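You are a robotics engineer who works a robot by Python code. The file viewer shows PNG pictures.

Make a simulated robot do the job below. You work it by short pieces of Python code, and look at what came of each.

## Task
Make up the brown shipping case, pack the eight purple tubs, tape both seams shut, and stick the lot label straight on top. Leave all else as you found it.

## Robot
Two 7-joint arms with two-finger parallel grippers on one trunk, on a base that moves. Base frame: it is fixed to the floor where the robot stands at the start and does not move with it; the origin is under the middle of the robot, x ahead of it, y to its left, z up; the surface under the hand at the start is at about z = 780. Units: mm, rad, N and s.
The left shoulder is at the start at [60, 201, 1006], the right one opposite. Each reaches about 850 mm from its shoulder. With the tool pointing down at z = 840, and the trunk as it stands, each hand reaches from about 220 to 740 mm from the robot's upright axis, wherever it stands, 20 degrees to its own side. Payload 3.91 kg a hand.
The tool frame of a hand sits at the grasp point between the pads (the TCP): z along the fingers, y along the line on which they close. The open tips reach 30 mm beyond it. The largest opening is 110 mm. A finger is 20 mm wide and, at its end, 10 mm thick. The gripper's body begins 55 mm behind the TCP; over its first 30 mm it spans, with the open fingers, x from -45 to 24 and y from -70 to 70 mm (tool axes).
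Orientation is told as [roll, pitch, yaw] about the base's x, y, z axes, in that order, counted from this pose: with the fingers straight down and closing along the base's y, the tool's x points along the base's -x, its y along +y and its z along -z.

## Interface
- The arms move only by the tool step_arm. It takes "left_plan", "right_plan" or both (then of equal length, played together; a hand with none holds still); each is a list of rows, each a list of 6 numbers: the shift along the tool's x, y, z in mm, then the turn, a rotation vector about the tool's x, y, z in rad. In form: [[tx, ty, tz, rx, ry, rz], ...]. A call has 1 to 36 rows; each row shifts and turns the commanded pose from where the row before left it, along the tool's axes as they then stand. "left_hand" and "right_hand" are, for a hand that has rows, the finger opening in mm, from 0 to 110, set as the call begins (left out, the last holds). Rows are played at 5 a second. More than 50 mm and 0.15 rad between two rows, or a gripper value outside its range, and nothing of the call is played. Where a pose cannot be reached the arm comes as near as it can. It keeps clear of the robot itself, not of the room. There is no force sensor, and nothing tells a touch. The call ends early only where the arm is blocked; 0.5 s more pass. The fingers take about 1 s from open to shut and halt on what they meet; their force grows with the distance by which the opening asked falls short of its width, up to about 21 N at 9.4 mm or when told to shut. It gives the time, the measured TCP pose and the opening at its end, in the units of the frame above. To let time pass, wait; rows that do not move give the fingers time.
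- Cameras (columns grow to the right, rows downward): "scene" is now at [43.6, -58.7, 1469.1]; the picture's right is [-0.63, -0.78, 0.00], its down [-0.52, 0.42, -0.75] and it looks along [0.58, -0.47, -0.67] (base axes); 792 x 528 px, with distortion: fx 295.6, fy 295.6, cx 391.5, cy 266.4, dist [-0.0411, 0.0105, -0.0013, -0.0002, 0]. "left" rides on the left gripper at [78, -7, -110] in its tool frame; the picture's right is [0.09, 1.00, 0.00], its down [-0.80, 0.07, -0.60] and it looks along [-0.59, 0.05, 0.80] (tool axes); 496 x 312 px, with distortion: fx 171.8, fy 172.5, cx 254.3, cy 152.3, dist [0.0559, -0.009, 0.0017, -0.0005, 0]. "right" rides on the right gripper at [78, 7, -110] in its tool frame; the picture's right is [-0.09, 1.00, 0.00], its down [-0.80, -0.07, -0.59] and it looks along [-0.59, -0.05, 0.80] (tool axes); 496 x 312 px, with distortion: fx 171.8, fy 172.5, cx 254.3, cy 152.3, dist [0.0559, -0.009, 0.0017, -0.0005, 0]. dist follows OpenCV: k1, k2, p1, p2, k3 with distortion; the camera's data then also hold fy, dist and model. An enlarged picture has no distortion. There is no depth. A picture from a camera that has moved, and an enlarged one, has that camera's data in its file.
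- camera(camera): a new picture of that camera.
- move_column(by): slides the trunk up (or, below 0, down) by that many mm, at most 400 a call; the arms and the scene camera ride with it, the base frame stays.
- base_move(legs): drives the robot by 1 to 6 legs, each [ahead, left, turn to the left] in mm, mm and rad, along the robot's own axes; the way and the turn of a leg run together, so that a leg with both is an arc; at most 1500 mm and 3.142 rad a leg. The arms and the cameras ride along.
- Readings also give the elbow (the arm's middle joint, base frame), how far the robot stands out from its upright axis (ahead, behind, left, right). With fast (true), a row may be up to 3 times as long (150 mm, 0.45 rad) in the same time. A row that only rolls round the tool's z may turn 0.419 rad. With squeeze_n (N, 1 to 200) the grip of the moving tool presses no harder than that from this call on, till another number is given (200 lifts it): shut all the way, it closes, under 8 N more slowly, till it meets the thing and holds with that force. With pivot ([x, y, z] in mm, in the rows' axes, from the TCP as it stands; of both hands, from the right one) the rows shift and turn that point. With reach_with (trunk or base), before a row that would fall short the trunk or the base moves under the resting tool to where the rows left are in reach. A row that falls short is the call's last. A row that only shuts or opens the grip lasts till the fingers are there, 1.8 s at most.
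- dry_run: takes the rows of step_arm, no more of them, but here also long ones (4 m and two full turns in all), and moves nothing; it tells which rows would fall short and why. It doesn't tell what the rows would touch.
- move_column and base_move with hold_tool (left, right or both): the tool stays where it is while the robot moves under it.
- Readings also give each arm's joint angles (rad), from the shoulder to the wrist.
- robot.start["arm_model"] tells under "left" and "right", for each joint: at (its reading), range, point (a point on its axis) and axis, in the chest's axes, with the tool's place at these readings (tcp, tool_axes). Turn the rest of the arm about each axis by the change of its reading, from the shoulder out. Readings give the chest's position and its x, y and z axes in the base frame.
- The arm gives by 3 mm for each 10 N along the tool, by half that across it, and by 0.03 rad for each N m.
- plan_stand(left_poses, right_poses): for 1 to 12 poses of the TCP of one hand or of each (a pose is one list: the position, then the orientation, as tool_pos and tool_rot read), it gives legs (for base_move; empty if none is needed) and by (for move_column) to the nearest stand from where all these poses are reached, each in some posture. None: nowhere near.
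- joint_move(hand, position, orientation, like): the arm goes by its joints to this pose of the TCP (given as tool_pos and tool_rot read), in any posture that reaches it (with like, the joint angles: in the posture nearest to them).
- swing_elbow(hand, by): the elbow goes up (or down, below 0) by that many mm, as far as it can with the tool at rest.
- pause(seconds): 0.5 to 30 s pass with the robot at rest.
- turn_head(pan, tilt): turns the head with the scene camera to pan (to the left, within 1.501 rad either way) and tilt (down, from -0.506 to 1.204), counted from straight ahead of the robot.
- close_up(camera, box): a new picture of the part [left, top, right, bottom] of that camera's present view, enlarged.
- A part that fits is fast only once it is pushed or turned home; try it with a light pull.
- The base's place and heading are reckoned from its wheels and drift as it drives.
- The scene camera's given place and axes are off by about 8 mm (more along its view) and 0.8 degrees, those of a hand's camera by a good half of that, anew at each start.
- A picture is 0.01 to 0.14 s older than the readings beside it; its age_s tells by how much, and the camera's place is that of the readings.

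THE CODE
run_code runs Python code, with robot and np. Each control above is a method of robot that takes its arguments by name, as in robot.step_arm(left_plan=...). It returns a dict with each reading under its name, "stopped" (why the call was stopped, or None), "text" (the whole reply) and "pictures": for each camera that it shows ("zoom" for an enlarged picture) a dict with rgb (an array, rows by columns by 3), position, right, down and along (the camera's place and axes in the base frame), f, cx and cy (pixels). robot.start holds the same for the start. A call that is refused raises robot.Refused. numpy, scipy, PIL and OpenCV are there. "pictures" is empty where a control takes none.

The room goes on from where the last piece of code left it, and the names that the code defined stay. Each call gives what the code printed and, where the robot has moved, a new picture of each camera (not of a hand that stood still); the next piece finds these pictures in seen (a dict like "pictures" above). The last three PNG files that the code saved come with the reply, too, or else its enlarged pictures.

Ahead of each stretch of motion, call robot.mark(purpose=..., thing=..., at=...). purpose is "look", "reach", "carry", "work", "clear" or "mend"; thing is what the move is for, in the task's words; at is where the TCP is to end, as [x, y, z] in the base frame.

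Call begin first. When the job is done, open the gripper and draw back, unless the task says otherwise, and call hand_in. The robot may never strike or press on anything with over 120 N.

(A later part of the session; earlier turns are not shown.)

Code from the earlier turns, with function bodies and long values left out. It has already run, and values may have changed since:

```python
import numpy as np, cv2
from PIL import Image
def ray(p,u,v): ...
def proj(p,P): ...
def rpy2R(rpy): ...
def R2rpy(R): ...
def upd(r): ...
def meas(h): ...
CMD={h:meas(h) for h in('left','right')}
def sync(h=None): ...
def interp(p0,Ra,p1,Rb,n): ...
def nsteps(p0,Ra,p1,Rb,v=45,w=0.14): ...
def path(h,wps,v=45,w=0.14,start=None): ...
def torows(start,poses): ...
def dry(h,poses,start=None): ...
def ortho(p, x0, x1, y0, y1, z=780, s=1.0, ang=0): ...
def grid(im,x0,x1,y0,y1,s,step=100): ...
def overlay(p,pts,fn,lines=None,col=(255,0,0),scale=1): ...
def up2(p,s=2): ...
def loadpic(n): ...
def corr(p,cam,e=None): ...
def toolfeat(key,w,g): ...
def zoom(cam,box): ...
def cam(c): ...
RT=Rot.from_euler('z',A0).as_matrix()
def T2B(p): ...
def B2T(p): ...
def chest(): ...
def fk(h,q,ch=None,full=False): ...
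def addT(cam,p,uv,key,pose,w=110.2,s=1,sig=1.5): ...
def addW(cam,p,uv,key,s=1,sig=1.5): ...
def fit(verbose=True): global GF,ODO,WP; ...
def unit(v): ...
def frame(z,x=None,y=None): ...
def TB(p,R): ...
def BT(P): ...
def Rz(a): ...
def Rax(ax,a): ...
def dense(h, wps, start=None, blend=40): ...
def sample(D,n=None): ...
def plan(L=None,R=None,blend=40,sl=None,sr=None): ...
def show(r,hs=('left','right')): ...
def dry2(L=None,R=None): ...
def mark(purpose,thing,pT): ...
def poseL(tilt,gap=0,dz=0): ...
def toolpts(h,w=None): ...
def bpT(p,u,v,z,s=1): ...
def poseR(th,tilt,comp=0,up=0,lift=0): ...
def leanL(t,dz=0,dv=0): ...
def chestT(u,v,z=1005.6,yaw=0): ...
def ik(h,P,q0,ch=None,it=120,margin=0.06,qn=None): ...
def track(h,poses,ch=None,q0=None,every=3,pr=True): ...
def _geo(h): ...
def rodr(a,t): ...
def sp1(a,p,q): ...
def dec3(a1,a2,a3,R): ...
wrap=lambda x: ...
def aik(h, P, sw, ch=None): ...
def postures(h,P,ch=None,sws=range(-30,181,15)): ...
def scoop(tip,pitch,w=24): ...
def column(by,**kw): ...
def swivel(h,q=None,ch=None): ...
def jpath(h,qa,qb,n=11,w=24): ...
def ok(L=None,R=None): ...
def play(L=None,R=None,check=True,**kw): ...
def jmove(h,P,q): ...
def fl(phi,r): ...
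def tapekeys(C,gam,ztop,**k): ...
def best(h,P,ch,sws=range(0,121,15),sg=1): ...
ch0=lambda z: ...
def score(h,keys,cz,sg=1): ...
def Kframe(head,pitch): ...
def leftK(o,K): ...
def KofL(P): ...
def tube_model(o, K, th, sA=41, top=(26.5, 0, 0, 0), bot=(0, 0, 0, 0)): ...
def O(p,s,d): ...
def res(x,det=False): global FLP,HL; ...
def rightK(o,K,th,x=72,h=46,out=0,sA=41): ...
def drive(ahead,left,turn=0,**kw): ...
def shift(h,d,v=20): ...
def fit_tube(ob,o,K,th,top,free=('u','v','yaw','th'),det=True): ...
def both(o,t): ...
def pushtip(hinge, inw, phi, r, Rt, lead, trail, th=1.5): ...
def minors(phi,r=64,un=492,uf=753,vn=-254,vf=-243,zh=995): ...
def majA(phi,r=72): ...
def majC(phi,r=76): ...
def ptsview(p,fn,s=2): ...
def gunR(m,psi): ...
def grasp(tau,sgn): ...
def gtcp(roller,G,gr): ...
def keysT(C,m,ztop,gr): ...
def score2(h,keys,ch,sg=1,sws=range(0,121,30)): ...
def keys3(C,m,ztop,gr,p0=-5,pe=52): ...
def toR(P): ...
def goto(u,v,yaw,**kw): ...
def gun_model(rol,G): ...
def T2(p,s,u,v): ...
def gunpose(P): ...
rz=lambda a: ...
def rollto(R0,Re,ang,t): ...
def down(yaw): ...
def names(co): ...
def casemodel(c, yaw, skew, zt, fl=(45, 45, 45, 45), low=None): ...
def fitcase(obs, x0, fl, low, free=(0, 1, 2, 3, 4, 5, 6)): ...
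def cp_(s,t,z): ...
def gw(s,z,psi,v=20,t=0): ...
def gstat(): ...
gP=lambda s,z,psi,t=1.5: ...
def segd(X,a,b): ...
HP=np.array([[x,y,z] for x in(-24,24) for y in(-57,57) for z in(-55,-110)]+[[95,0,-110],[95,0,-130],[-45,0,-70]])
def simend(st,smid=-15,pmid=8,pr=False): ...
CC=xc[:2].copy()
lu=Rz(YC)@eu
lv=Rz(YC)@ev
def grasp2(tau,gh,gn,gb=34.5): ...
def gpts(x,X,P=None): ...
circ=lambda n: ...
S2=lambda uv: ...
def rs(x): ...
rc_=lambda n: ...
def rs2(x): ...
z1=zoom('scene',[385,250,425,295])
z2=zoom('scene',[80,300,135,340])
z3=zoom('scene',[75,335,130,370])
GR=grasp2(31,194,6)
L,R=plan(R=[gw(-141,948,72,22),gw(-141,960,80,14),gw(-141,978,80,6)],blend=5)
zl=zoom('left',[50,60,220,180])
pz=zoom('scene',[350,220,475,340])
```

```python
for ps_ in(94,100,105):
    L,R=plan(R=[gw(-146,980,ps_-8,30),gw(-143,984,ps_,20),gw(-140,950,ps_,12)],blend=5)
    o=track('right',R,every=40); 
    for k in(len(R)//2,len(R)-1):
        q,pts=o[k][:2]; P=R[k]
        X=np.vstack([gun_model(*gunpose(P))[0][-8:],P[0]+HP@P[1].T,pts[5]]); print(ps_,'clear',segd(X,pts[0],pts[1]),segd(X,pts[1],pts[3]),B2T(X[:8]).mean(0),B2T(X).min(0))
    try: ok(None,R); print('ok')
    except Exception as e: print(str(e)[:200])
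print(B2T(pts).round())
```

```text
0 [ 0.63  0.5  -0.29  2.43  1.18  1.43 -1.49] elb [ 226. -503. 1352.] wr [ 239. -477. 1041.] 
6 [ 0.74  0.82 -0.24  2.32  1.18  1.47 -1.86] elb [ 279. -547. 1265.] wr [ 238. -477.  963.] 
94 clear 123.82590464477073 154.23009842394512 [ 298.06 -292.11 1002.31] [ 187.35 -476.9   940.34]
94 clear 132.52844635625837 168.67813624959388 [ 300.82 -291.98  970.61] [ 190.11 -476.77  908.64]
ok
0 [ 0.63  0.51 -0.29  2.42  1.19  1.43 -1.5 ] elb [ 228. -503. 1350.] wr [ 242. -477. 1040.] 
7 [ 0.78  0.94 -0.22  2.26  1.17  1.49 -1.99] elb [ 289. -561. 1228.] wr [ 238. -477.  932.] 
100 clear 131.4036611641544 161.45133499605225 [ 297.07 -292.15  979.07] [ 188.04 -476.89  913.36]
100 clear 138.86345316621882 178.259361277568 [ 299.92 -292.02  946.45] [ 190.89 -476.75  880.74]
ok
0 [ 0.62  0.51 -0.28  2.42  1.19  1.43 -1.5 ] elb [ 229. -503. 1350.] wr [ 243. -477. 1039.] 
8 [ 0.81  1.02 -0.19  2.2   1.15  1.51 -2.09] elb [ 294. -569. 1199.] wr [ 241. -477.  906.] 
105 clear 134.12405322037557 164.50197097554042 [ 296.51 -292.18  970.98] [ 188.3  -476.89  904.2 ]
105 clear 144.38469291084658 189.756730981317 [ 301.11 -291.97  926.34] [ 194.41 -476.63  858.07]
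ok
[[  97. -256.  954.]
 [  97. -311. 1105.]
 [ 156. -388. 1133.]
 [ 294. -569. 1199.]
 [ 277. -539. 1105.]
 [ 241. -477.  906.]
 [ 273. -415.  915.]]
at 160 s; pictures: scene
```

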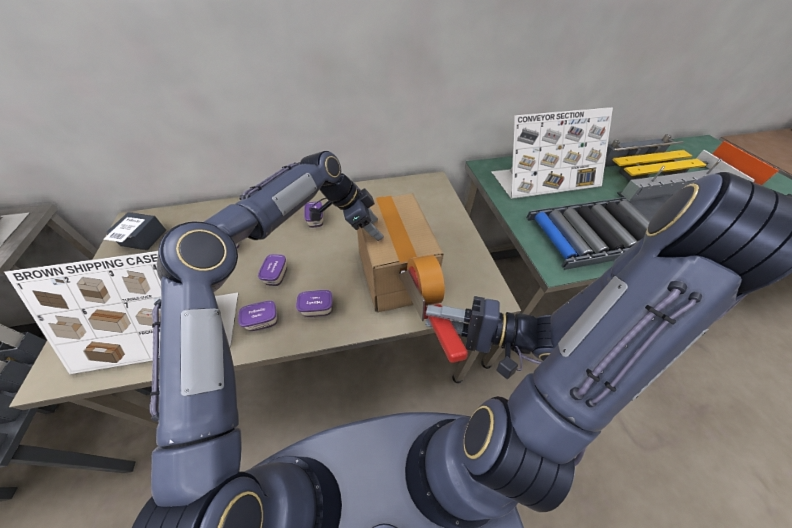

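```python
L,R=plan(R=[gw(-148,980,86,25),gw(-147,981,98,25),gw(-141.5,978,98,3),gw(-141.5,966,97,5)],blend=2)
mark('mend','tape on the bottom seam',BT(R[-1])[0])
play(R=R); gstat()
zl=zoom('left',[50,60,220,180]); pz=zoom('scene',[350,220,475,340]); pr2=cam('right')
Image.fromarray(cv2.resize(pz['rgb'],None,fx=2,fy=2,interpolation=cv2.INTER_CUBIC)).save('a.png')
```

```text
right T [ 330.7 -296.2  974.1] z [0.47 0.88 0.06] x [-0.87  0.47 -0.11] w 22.3 | err [-2.1  0.3 -2.5] [-0.005, -0.008, 0.004] 
   q [0.761, 0.819, -0.232, 2.332, 1.159, 1.48, -1.916] elb [ 272. -552. 1262.]
t 161.6 stopped None chest [  39.76 -110.41 1105.  ]
roller s,t,z [-143.5    1.1  964.9] cmd [-141.5    0.   966. ] w 22.3
at 162 s; pictures: scene, right, a.png
```

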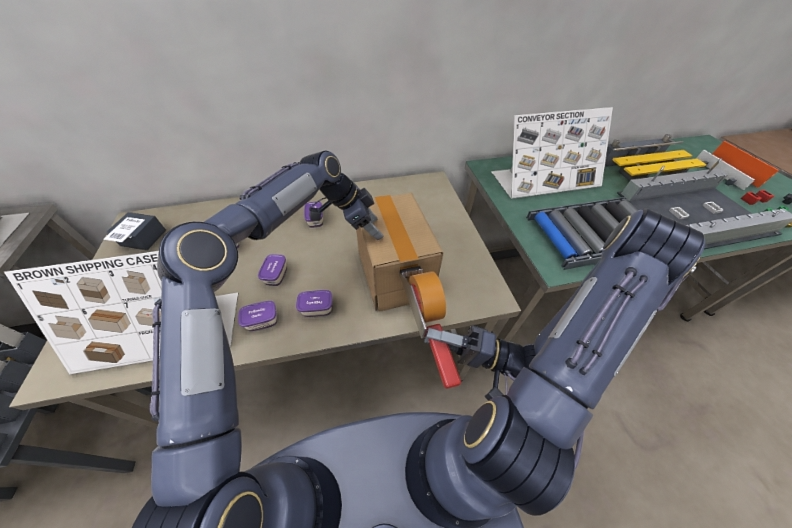

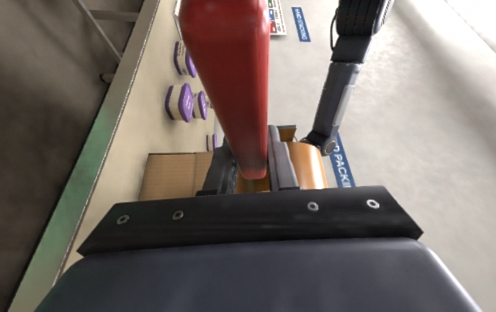

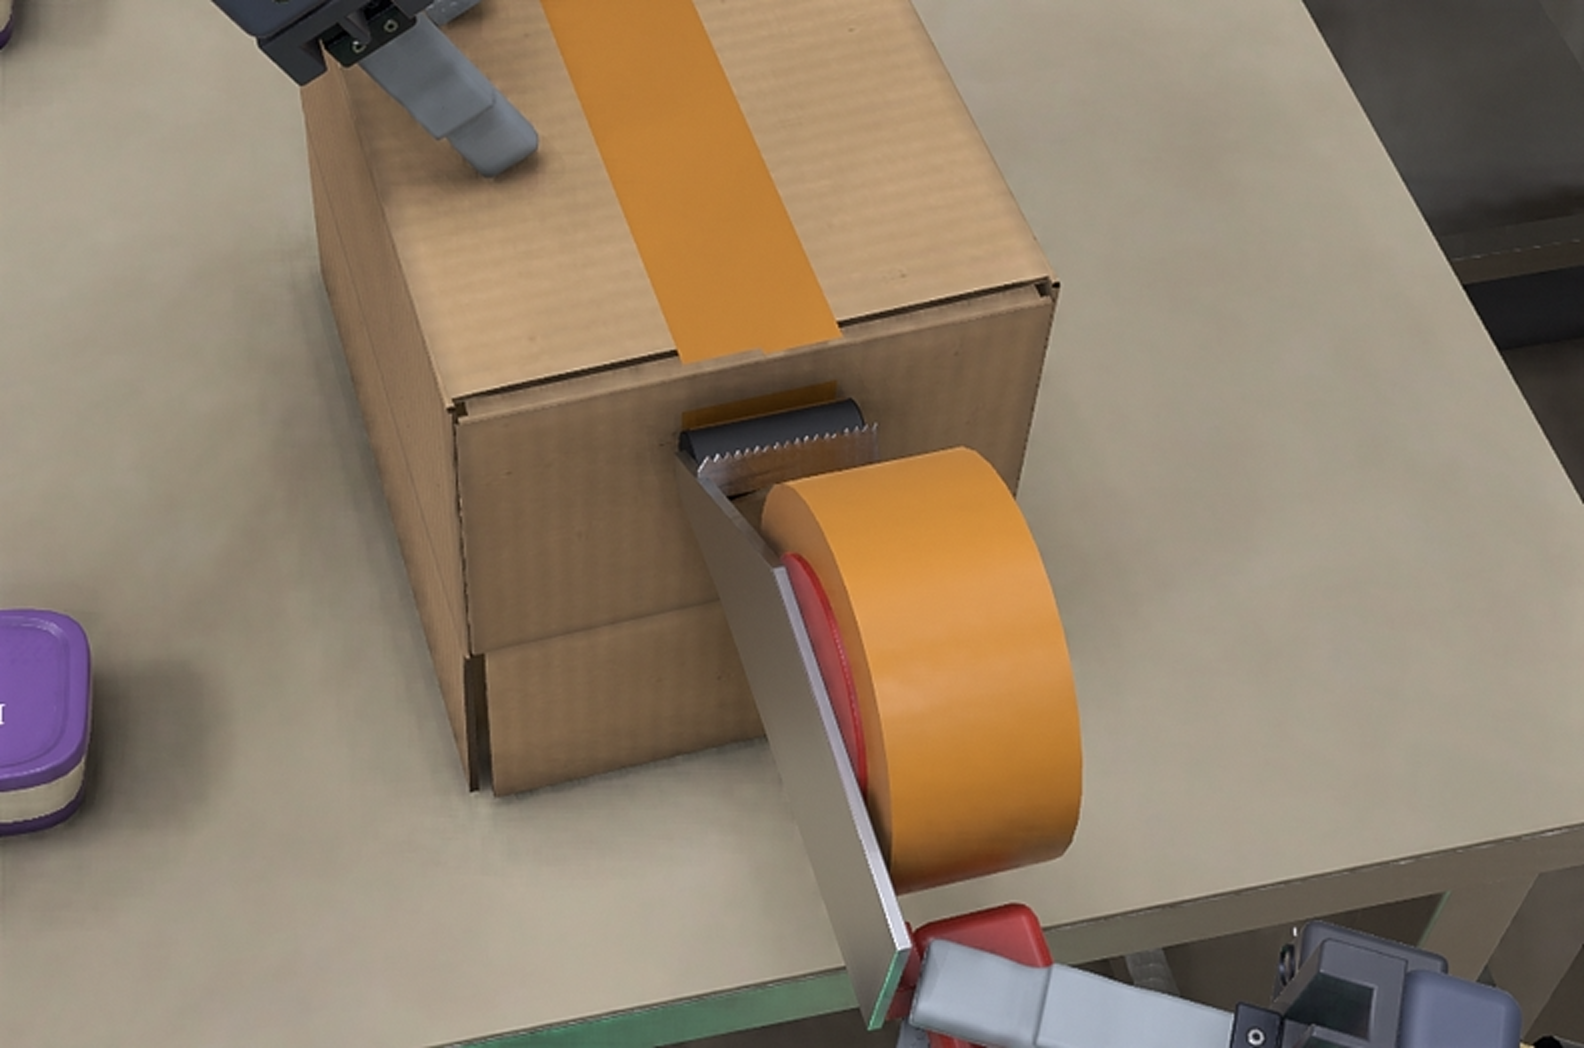

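```python
L,R=plan(R=[gw(-141,926,95,8)],blend=2)
mark('work','tape on the bottom seam',BT(R[-1])[0])
play(R=R); gstat()
pz=zoom('scene',[350,220,475,340]); pr2=cam('right')
Image.fromarray(cv2.resize(pz['rgb'],None,fx=2,fy=2,interpolation=cv2.INTER_CUBIC)).save('a.png')
```

```text
right T [ 332.  -295.8  941.2] z [0.47 0.88 0.04] x [-0.88  0.47 -0.08] w 21.9 | err [-1.8  0.7 -2.3] [-0.004, -0.005, 0.005] 
   q [0.778, 0.934, -0.229, 2.271, 1.173, 1.454, -1.939] elb [ 289. -563. 1229.]
t 163.1 stopped None chest [  39.95 -110.36 1105.1 ]
roller s,t,z [-142.7    1.7  924.7] cmd [-141.   -0.  926.] w 21.9
at 163 s; pictures: scene, right, a.png
```

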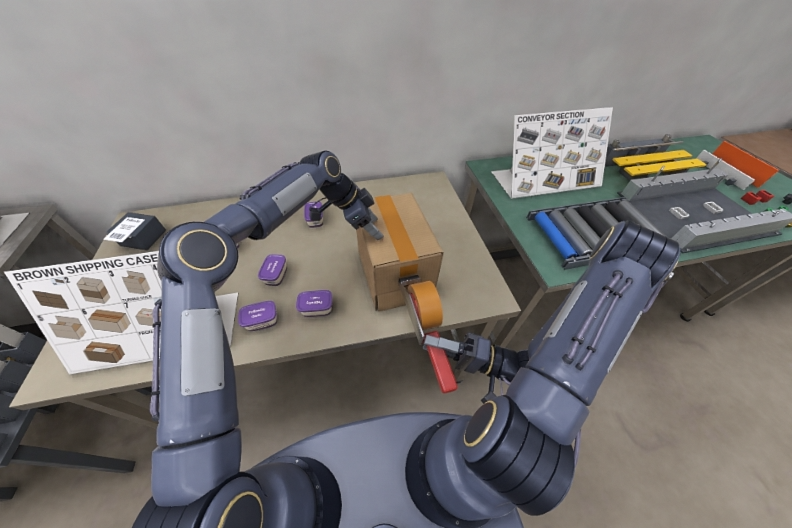

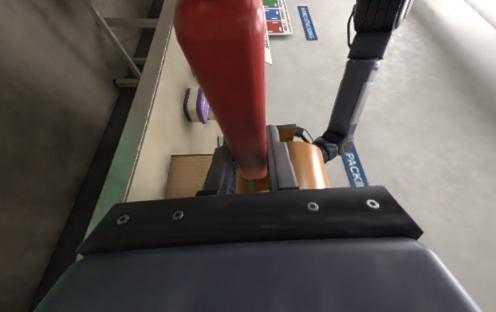

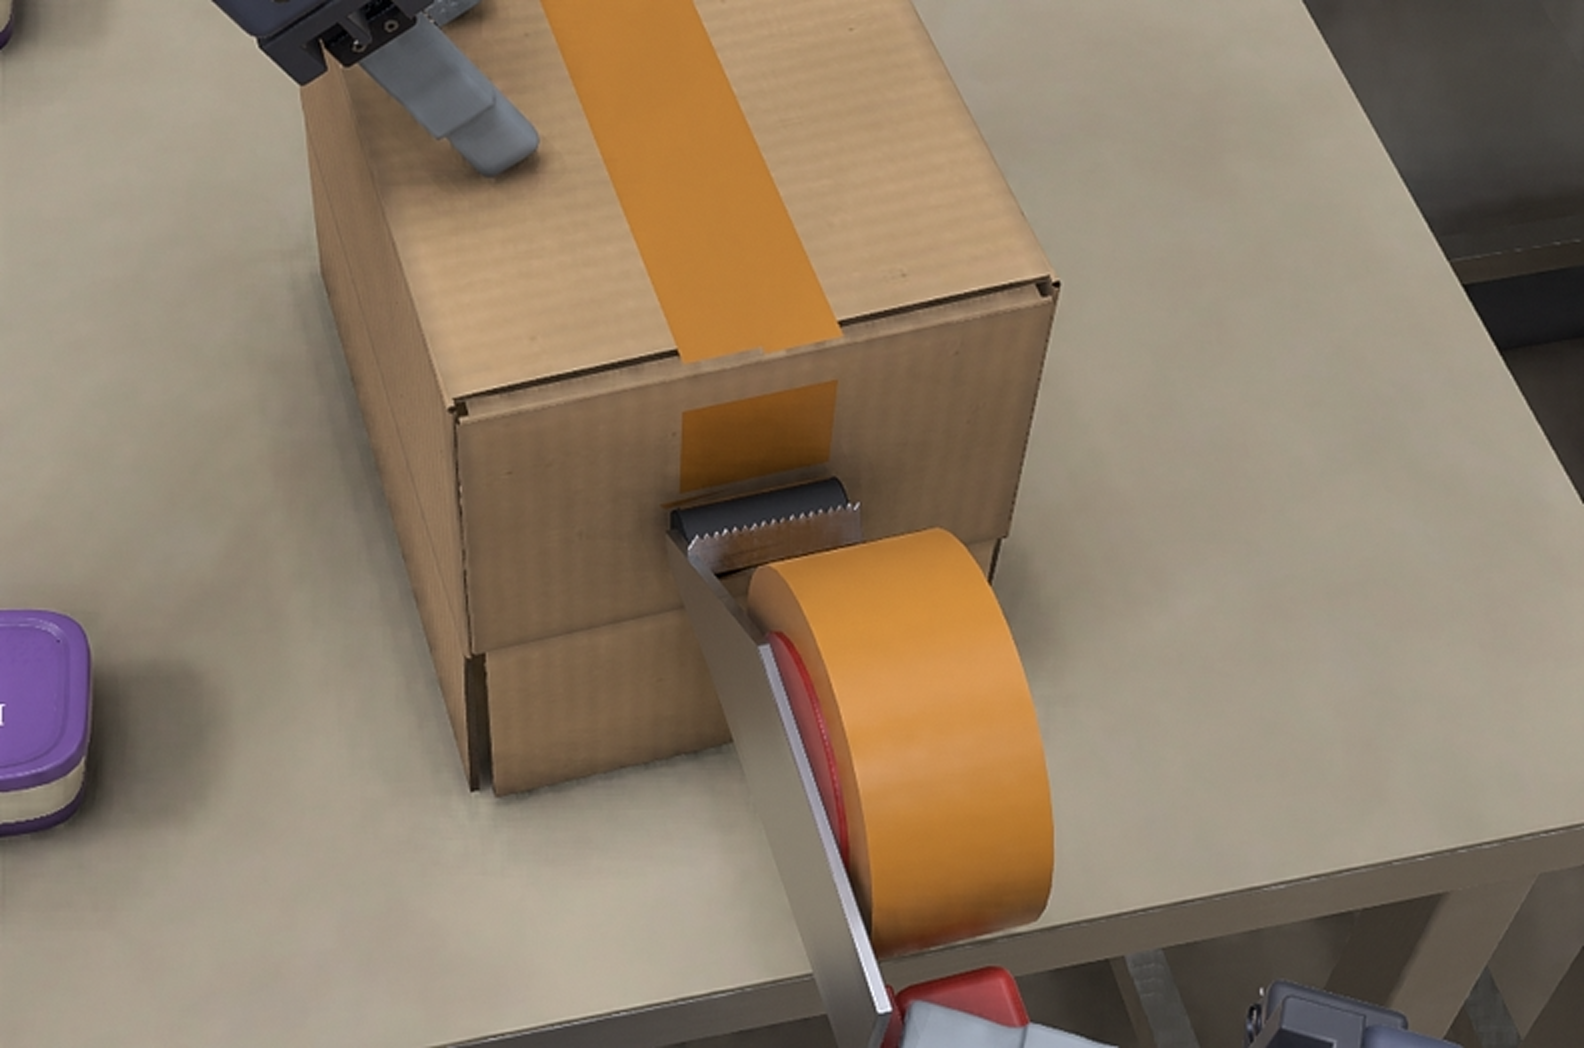

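```python
L,R=plan(R=[gw(-146,932,95,6,-1),gw(-146,991,97,18,-1),gw(-141,992,97,3,-1),gw(-141,975,96,6,-1)],blend=2)
mark('mend','tape on the bottom seam',BT(R[-1])[0])
play(R=R); gstat()
pz=zoom('scene',[350,220,475,340])
Image.fromarray(cv2.resize(pz['rgb'],None,fx=2,fy=2,interpolation=cv2.INTER_CUBIC)).save('a.png')
```

```text
right T [ 332.  -297.1  986.7] z [0.47 0.88 0.06] x [-0.88  0.47 -0.09] w 21.9 | err [-1.5  0.4 -2.3] [0.004, -0.004, 0.004] 
   q [0.74, 0.777, -0.246, 2.351, 1.159, 1.491, -1.873] elb [ 269. -544. 1278.]
t 165.2 stopped None chest [  40.14 -110.31 1105.4 ]
roller s,t,z [-142.5    0.3  973.4] cmd [-141.   -1.  975.] w 21.9
at 165 s; pictures: scene, right, a.png
```

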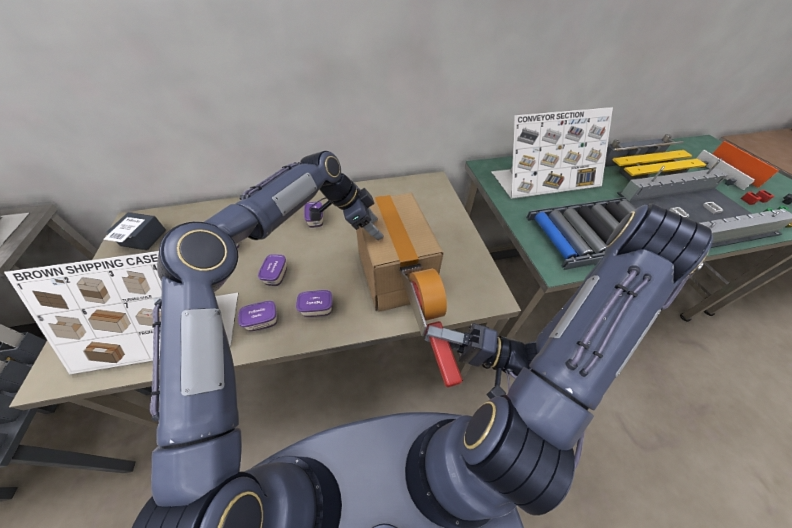

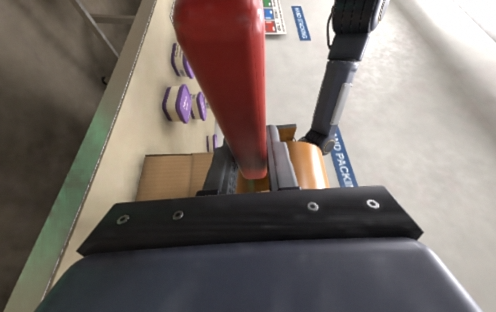

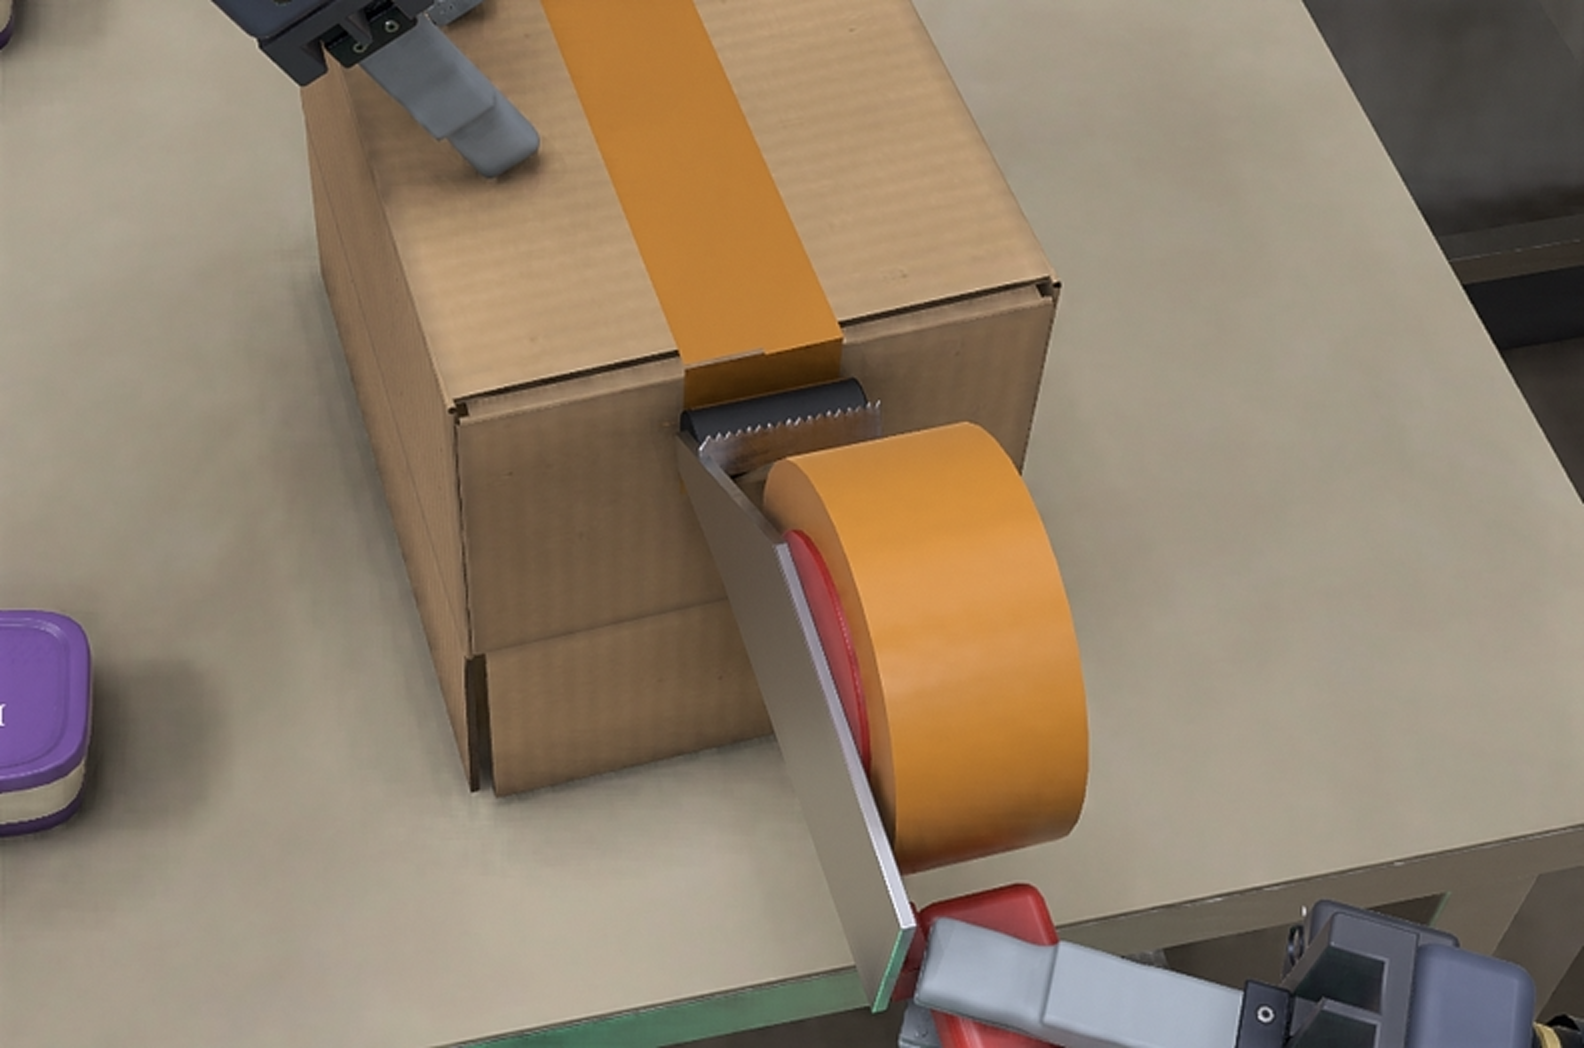

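```python
L,R=plan(R=[gw(-141,950,92,10,-1),gw(-145,936,70,30,-1),gw(-145,928,48,30,-1),gw(-146.5,928,37,16,-1)],blend=4)
for P in R:
    r_,G=gunpose(P); f=lambda r:np.round([(r-np.r_[CC,0])@lu,r[2]],1); c_=f(r_+G@[-104.5,62.7,0]); print(f(r_),f(r_+G@[-11.9,26.6,0]),round(np.hypot(c_[0]+130,c_[1]-999)-54),end=' | ')
mark('work','cutting the tape',BT(R[-1])[0])
play(R=R); gstat()
zl=zoom('left',[50,60,220,180]); pz=zoom('scene',[350,220,475,340])
Image.fromarray(cv2.resize(pz['rgb'],None,fx=2,fy=2,interpolation=cv2.INTER_CUBIC)).save('a.png'); Image.fromarray(zl['rgb']).save('l.png')
```

```text
[-140.9  964.4] [-154.7  990. ] 67 | [-140.9  953.9] [-154.   979.9] 65 | [-139.7  947.1] [-150.9  974. ] 59 | [-139.3  943.3] [-148.   971.1] 53 | [-140.3  940. ] [-146.5  968.5] 49 | [-142.8  937.3] [-146.5  966.2] 45 | [-144.   934.5] [-145.1  963.6] 39 | [-142.6  931.4] [-141.   960.5] 31 | [-142.3  929.2] [-138.2  958. ] 24 | [-143.2  928. ] [-136.6  956.4] 18 | [-144.9  927.9] [-135.9  955.6] 14 | [-145.   927.4] [-134.7  954.7] 11 | [-145.3  927.2] [-133.7  954. ] 8 | [-145.8  927.4] [-132.9  953.6] 6 | [-146.5  928. ] [-132.4  953.5] 4 | right T [ 431.6 -291.5 1103.6] z [ 0.27  0.87 -0.41] x [-0.54  0.49  0.69] w 22.2 | err [-3.7  1.3 -0.1] [0.001, 0.003, 0.004] 
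   q [0.182, 0.199, -0.244, 2.072, 0.963, 1.178, 0.126] elb [ 162. -437. 1412.]
t 168.6 stopped None chest [  38.72 -110.8  1104.9 ]
roller s,t,z [-150.7    1.   927.6] cmd [-146.5   -1.   928. ] w 22.2
at 169 s; pictures: scene, right, a.png, l.png
```

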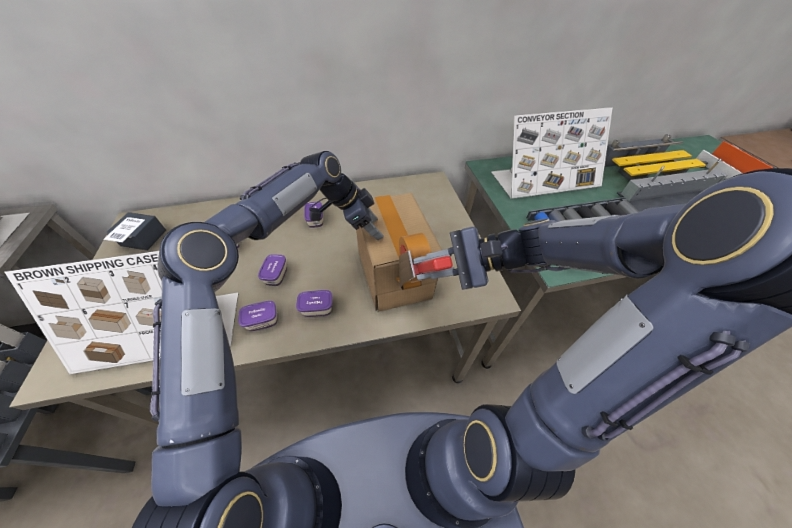

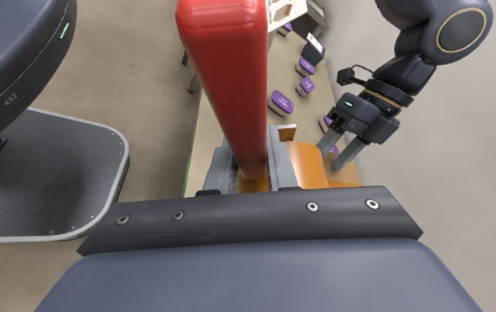

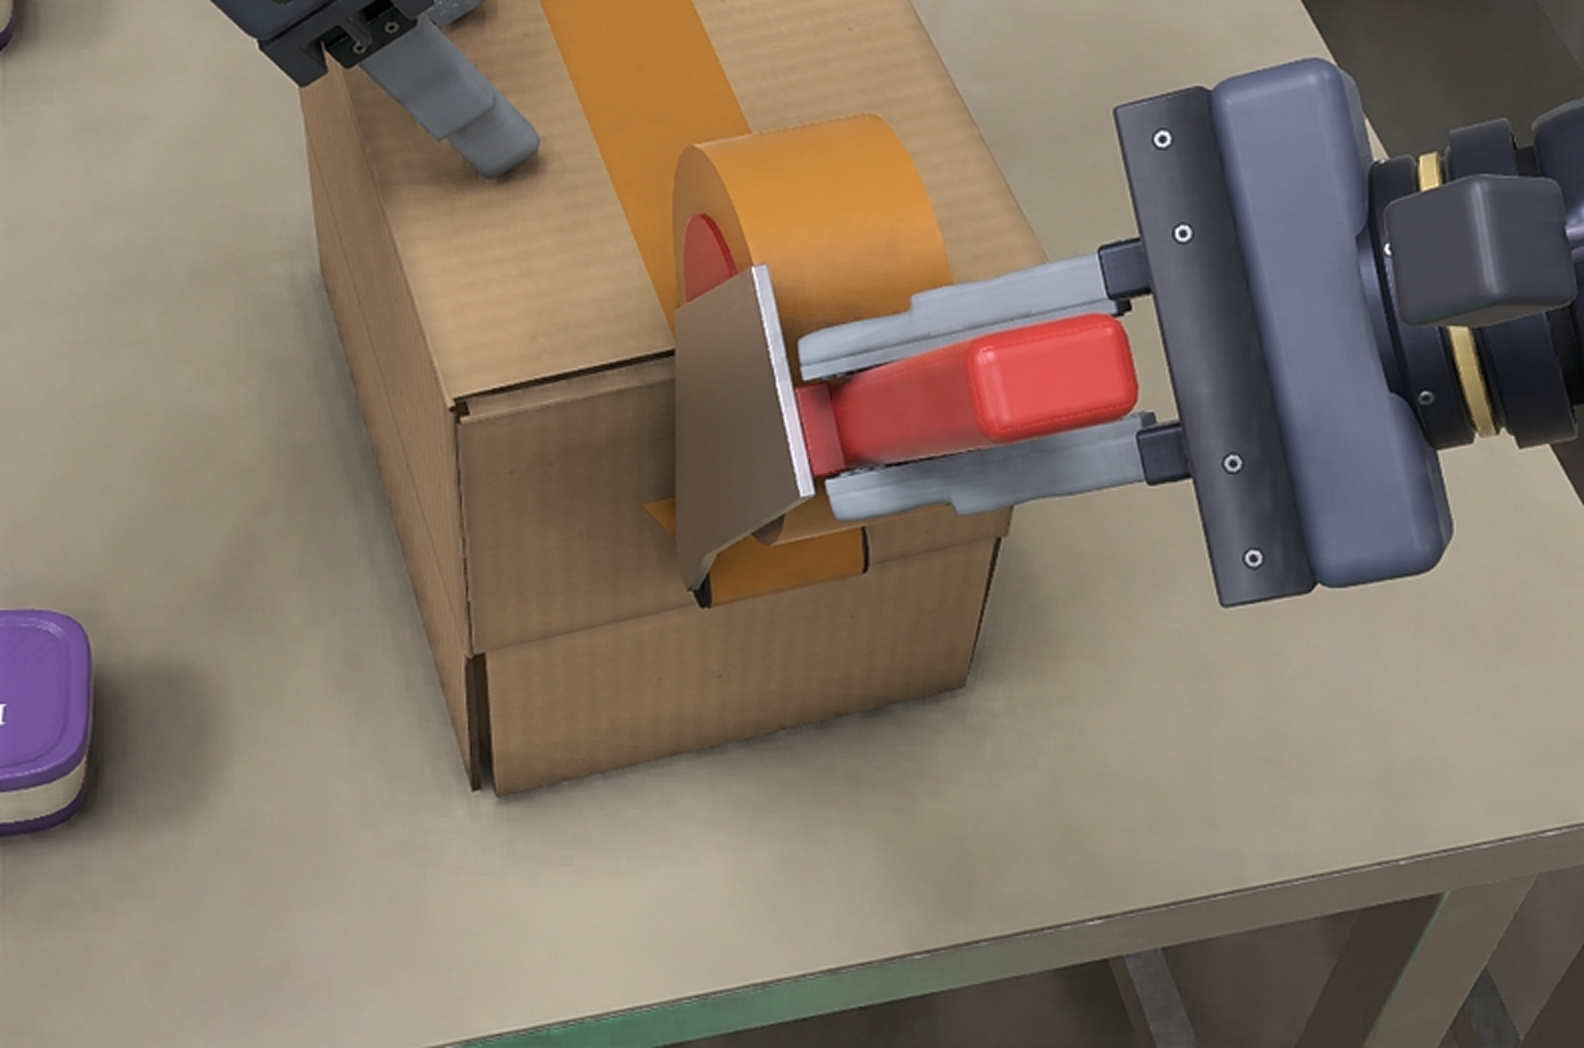

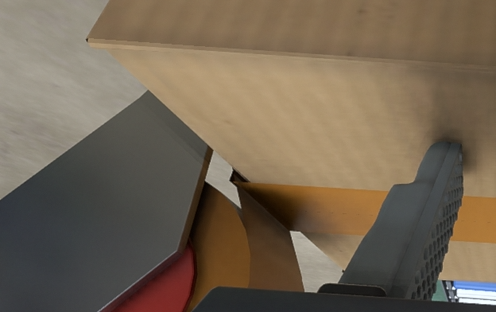

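```python
def gpath(keys,n=6):
    # way points (s,z,psi,speed,t) interpolated at the roller, so that it keeps to the line
    r_,G=gunpose(CMD['right']); hd=-G[:,0]; k0=np.array([(r_-np.r_[CC,0])@lu,r_[2],np.degrees(np.arctan2(hd@-lu,hd[2])),0,(r_-np.r_[CC,0])@lv]); out=[]
    for k in keys:
        k=np.array(list(k)+[0]*(5-len(k)),float); k0[3]=k[3]
        out+=[gw(*(k0*(1-t)+k*t)) for t in np.linspace(0,1,n+1)[1:]]; k0=k
    return plan(R=out,blend=1)[1]
R=gpath([(-149,937,29,14,-1),(-143,937,27,4,-1)])
mark('work','cutting the tape',BT(R[-1])[0])
play(R=R); gstat()
zl=zoom('left',[50,60,220,180]); pz=zoom('scene',[350,220,475,340])
Image.fromarray(cv2.resize(pz['rgb'],None,fx=2,fy=2,interpolation=cv2.INTER_CUBIC)).save('a.png'); Image.fromarray(zl['rgb']).save('l.png')
```

```text
right T [ 466.1 -290.7 1128.5] z [ 0.18  0.87 -0.45] x [-0.41  0.48  0.77] w 24.2 | err [-4.5  0.5  3. ] [0.013, 0.009, 0.008] 
   q [0.113, 0.257, -0.229, 1.878, 0.874, 1.25, 0.473] elb [ 178. -434. 1409.]
t 170.3 stopped None chest [  38.48 -110.66 1105.  ]
roller s,t,z [-149.1    2.7  939.6] cmd [-143.   -1.  937.] w 24.2
at 170 s; pictures: scene, right, a.png, l.png
```

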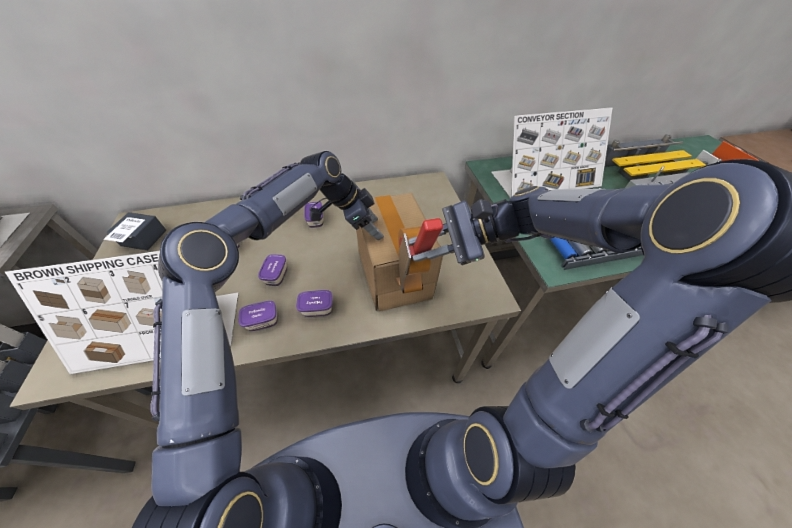

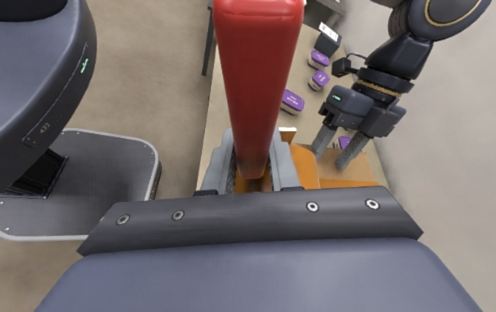

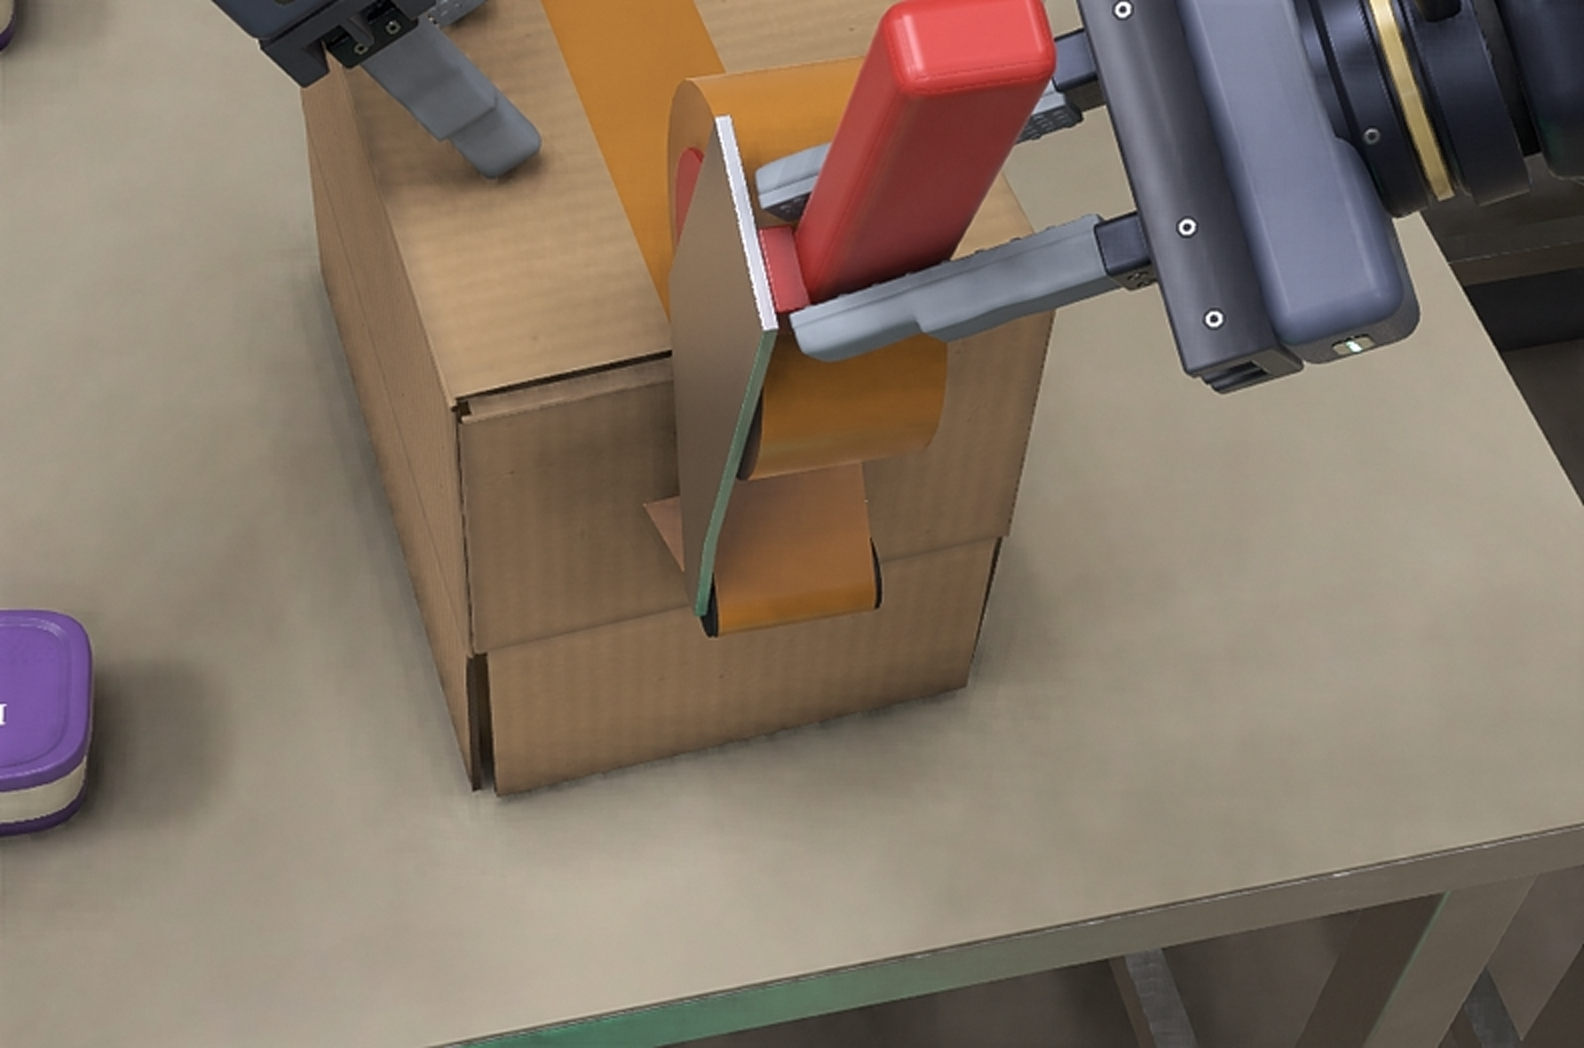

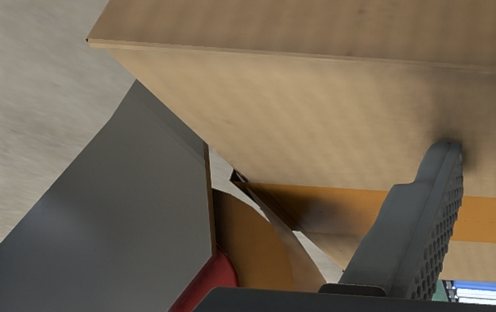

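```python
pl=cam('left'); zl=zoom('left',[30,60,220,180])
Pm=meas('right'); r_,G=gunpose(Pm)
def onplane(p,uv,s,r_,G,n=-29):
    o,w=ray(*T2(p,s,*uv)); o=B2T(o); w=w@RT; k=(n-(o-r_)@G[:,2])/(w@G[:,2]); return ((o+k*w-r_)@G).round(1)
p_,Rm=BT(Pm)
for pry in(0,3,6):
    G2=Rax(G[:,2],np.radians(pry))@G; r2=p_-G2@GR[0]; print(pry,np.round([(r2-np.r_[CC,0])@lu,r2[2]],1),(proj(pz,T2B(r2-25*G2[:,2]))*2).round(),(proj(pz,T2B(r2+25*G2[:,2]))*2).round())
    G2=Rax(G[:,2],np.radians(-pry))@G; r2=p_-G2@GR[0]; print(-pry,np.round([(r2-np.r_[CC,0])@lu,r2[2]],1),(proj(pz,T2B(r2-25*G2[:,2]))*2).round(),(proj(pz,T2B(r2+25*G2[:,2]))*2).round())
pts,ln=gun_model(r_,G); overlay(pz,pts,'a.png',ln,scale=2); overlay(zl,pts[:74],'l.png',ln[:74],scale=3);
```

```text
0 [-149.1  939.6] [[683. 542.]] [[841. 508.]]
0 [-149.1  939.6] [[683. 542.]] [[841. 508.]]
3 [-139.2  942.8] [[674. 511.]] [[832. 477.]]
-3 [-159.  937.] [[692. 574.]] [[851. 539.]]
6 [-129.6  946.5] [[666. 479.]] [[823. 446.]]
-6 [-169.1  934.8] [[702. 605.]] [[861. 570.]]
at 170 s; pictures: a.png, l.png
```

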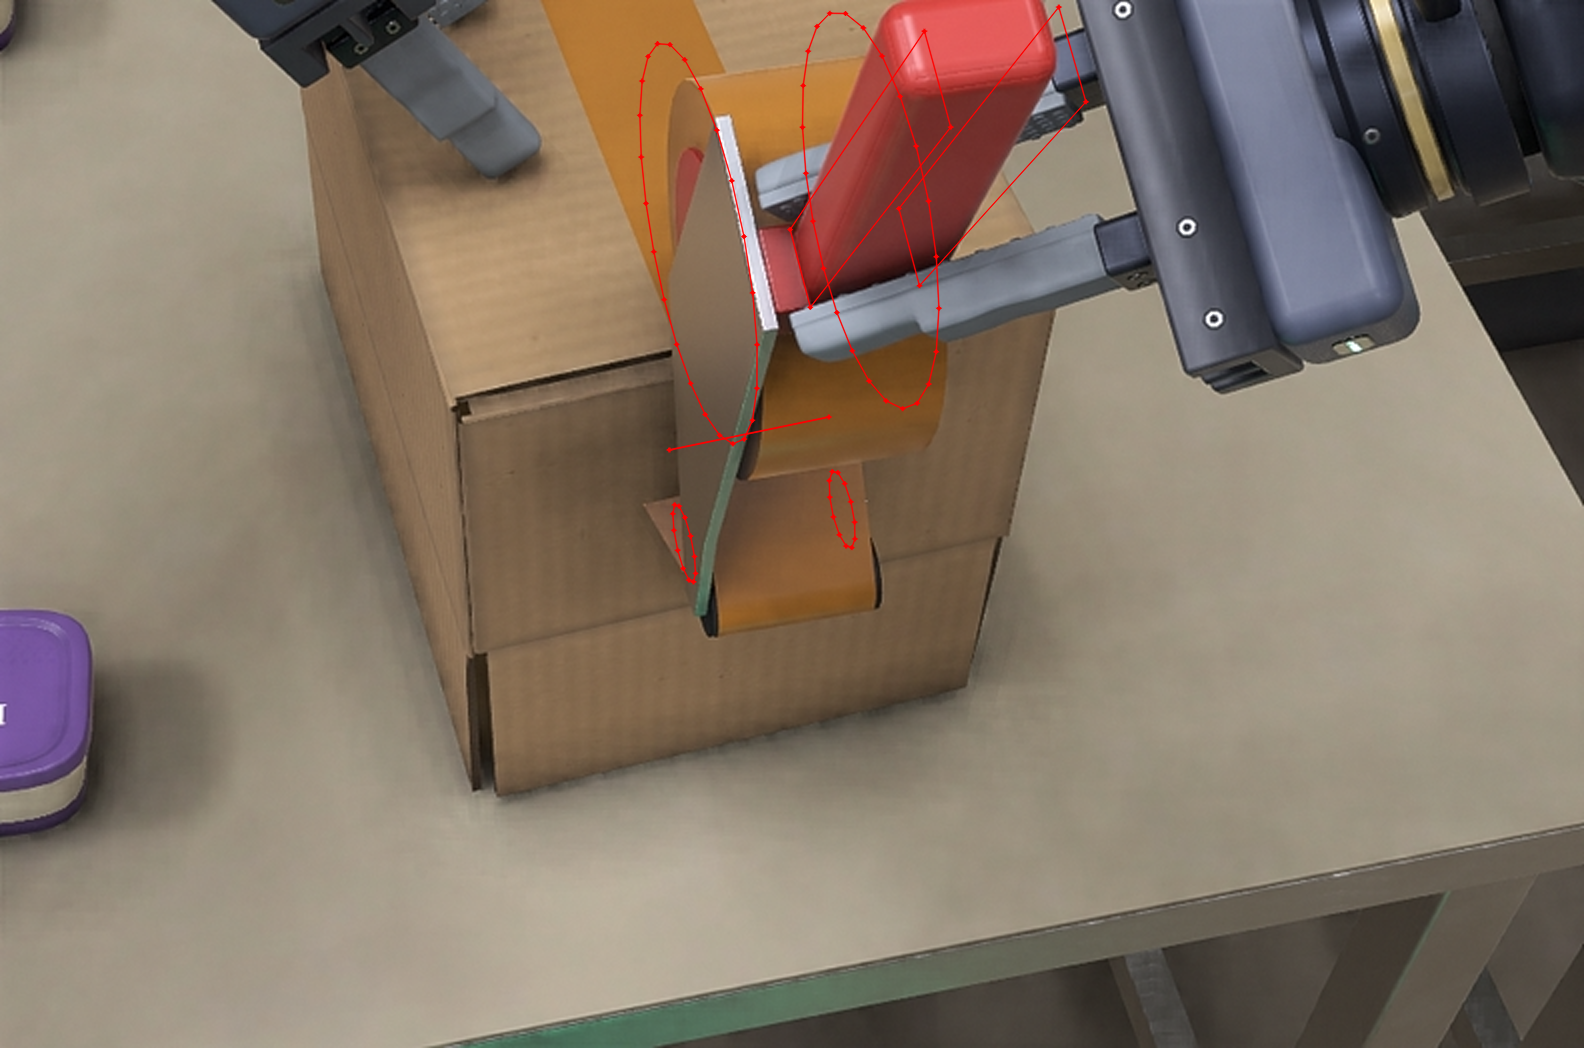

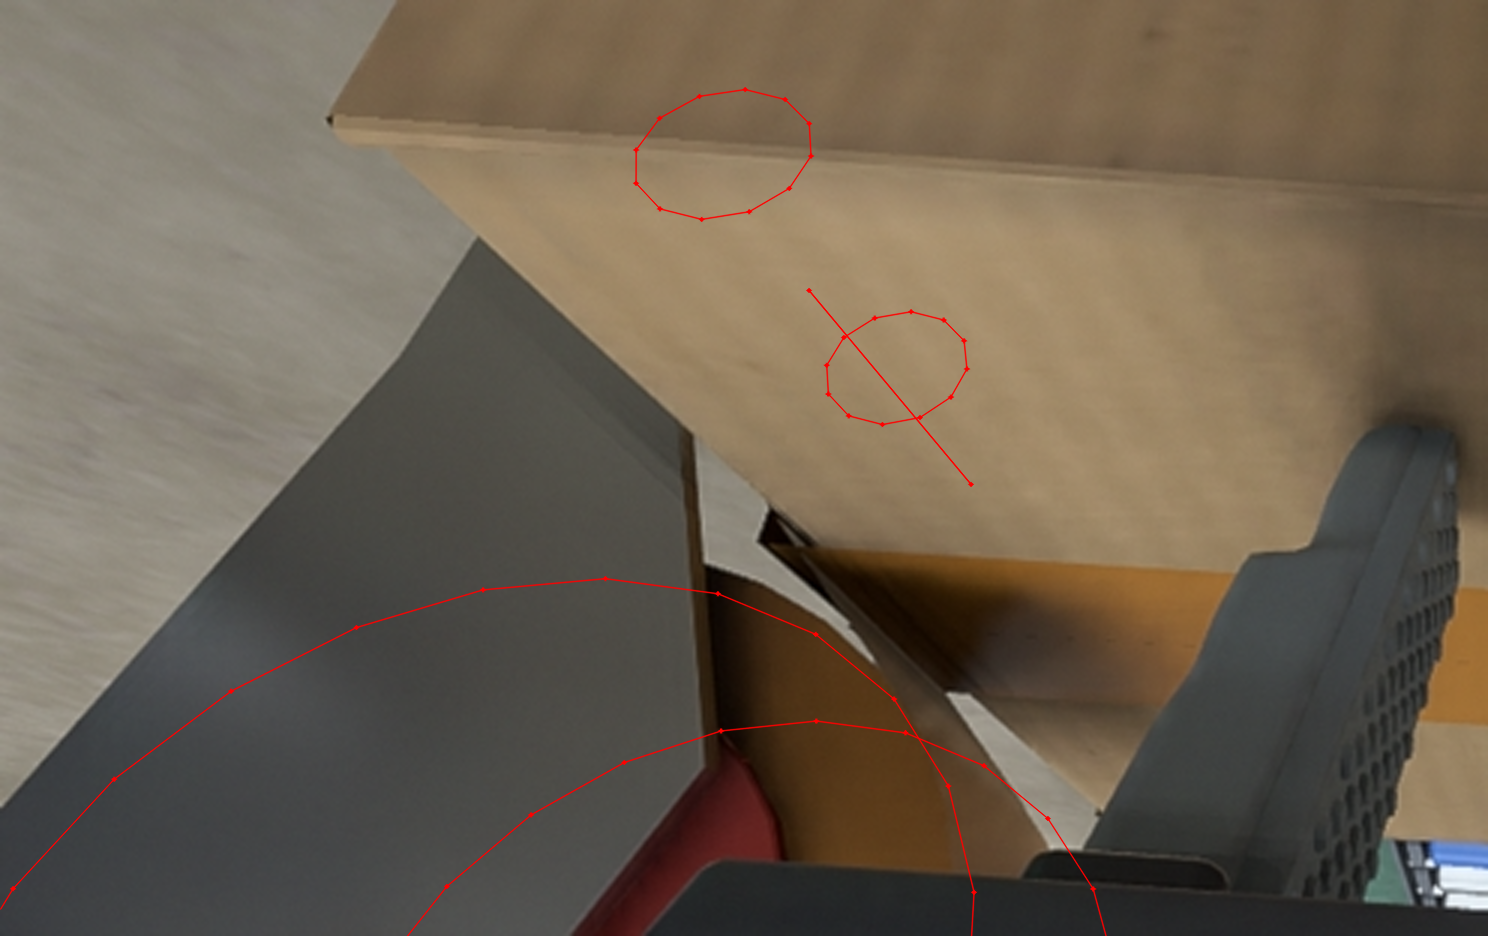

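```python
R=gpath([(-160,936,34,10,0),(-176,905,40,14,3)])
mark('work','cutting the tape',BT(R[-1])[0])
play(R=R); gstat()
pz=zoom('scene',[350,220,475,340]); pr2=cam('right')
pts,ln=gun_model(*gunpose(meas('right'))); overlay(pz,pts,'a.png',ln,scale=2);
```

```text
right T [ 396.5 -290.4 1073.6] z [ 0.29  0.87 -0.4 ] x [-0.57  0.49  0.66] w 22.3 | err [-0.   0.2 -2.2] [-0.0, 0.001, 0.001] 
   q [0.246, 0.19, -0.271, 2.224, 1.005, 1.148, -0.11] elb [ 157. -439. 1413.]
t 172.3 stopped None chest [  40.82 -110.12 1104.4 ]
roller s,t,z [-176.2    3.3  902.7] cmd [-176.    3.  905.] w 22.3
at 172 s; pictures: scene, right, a.png
```

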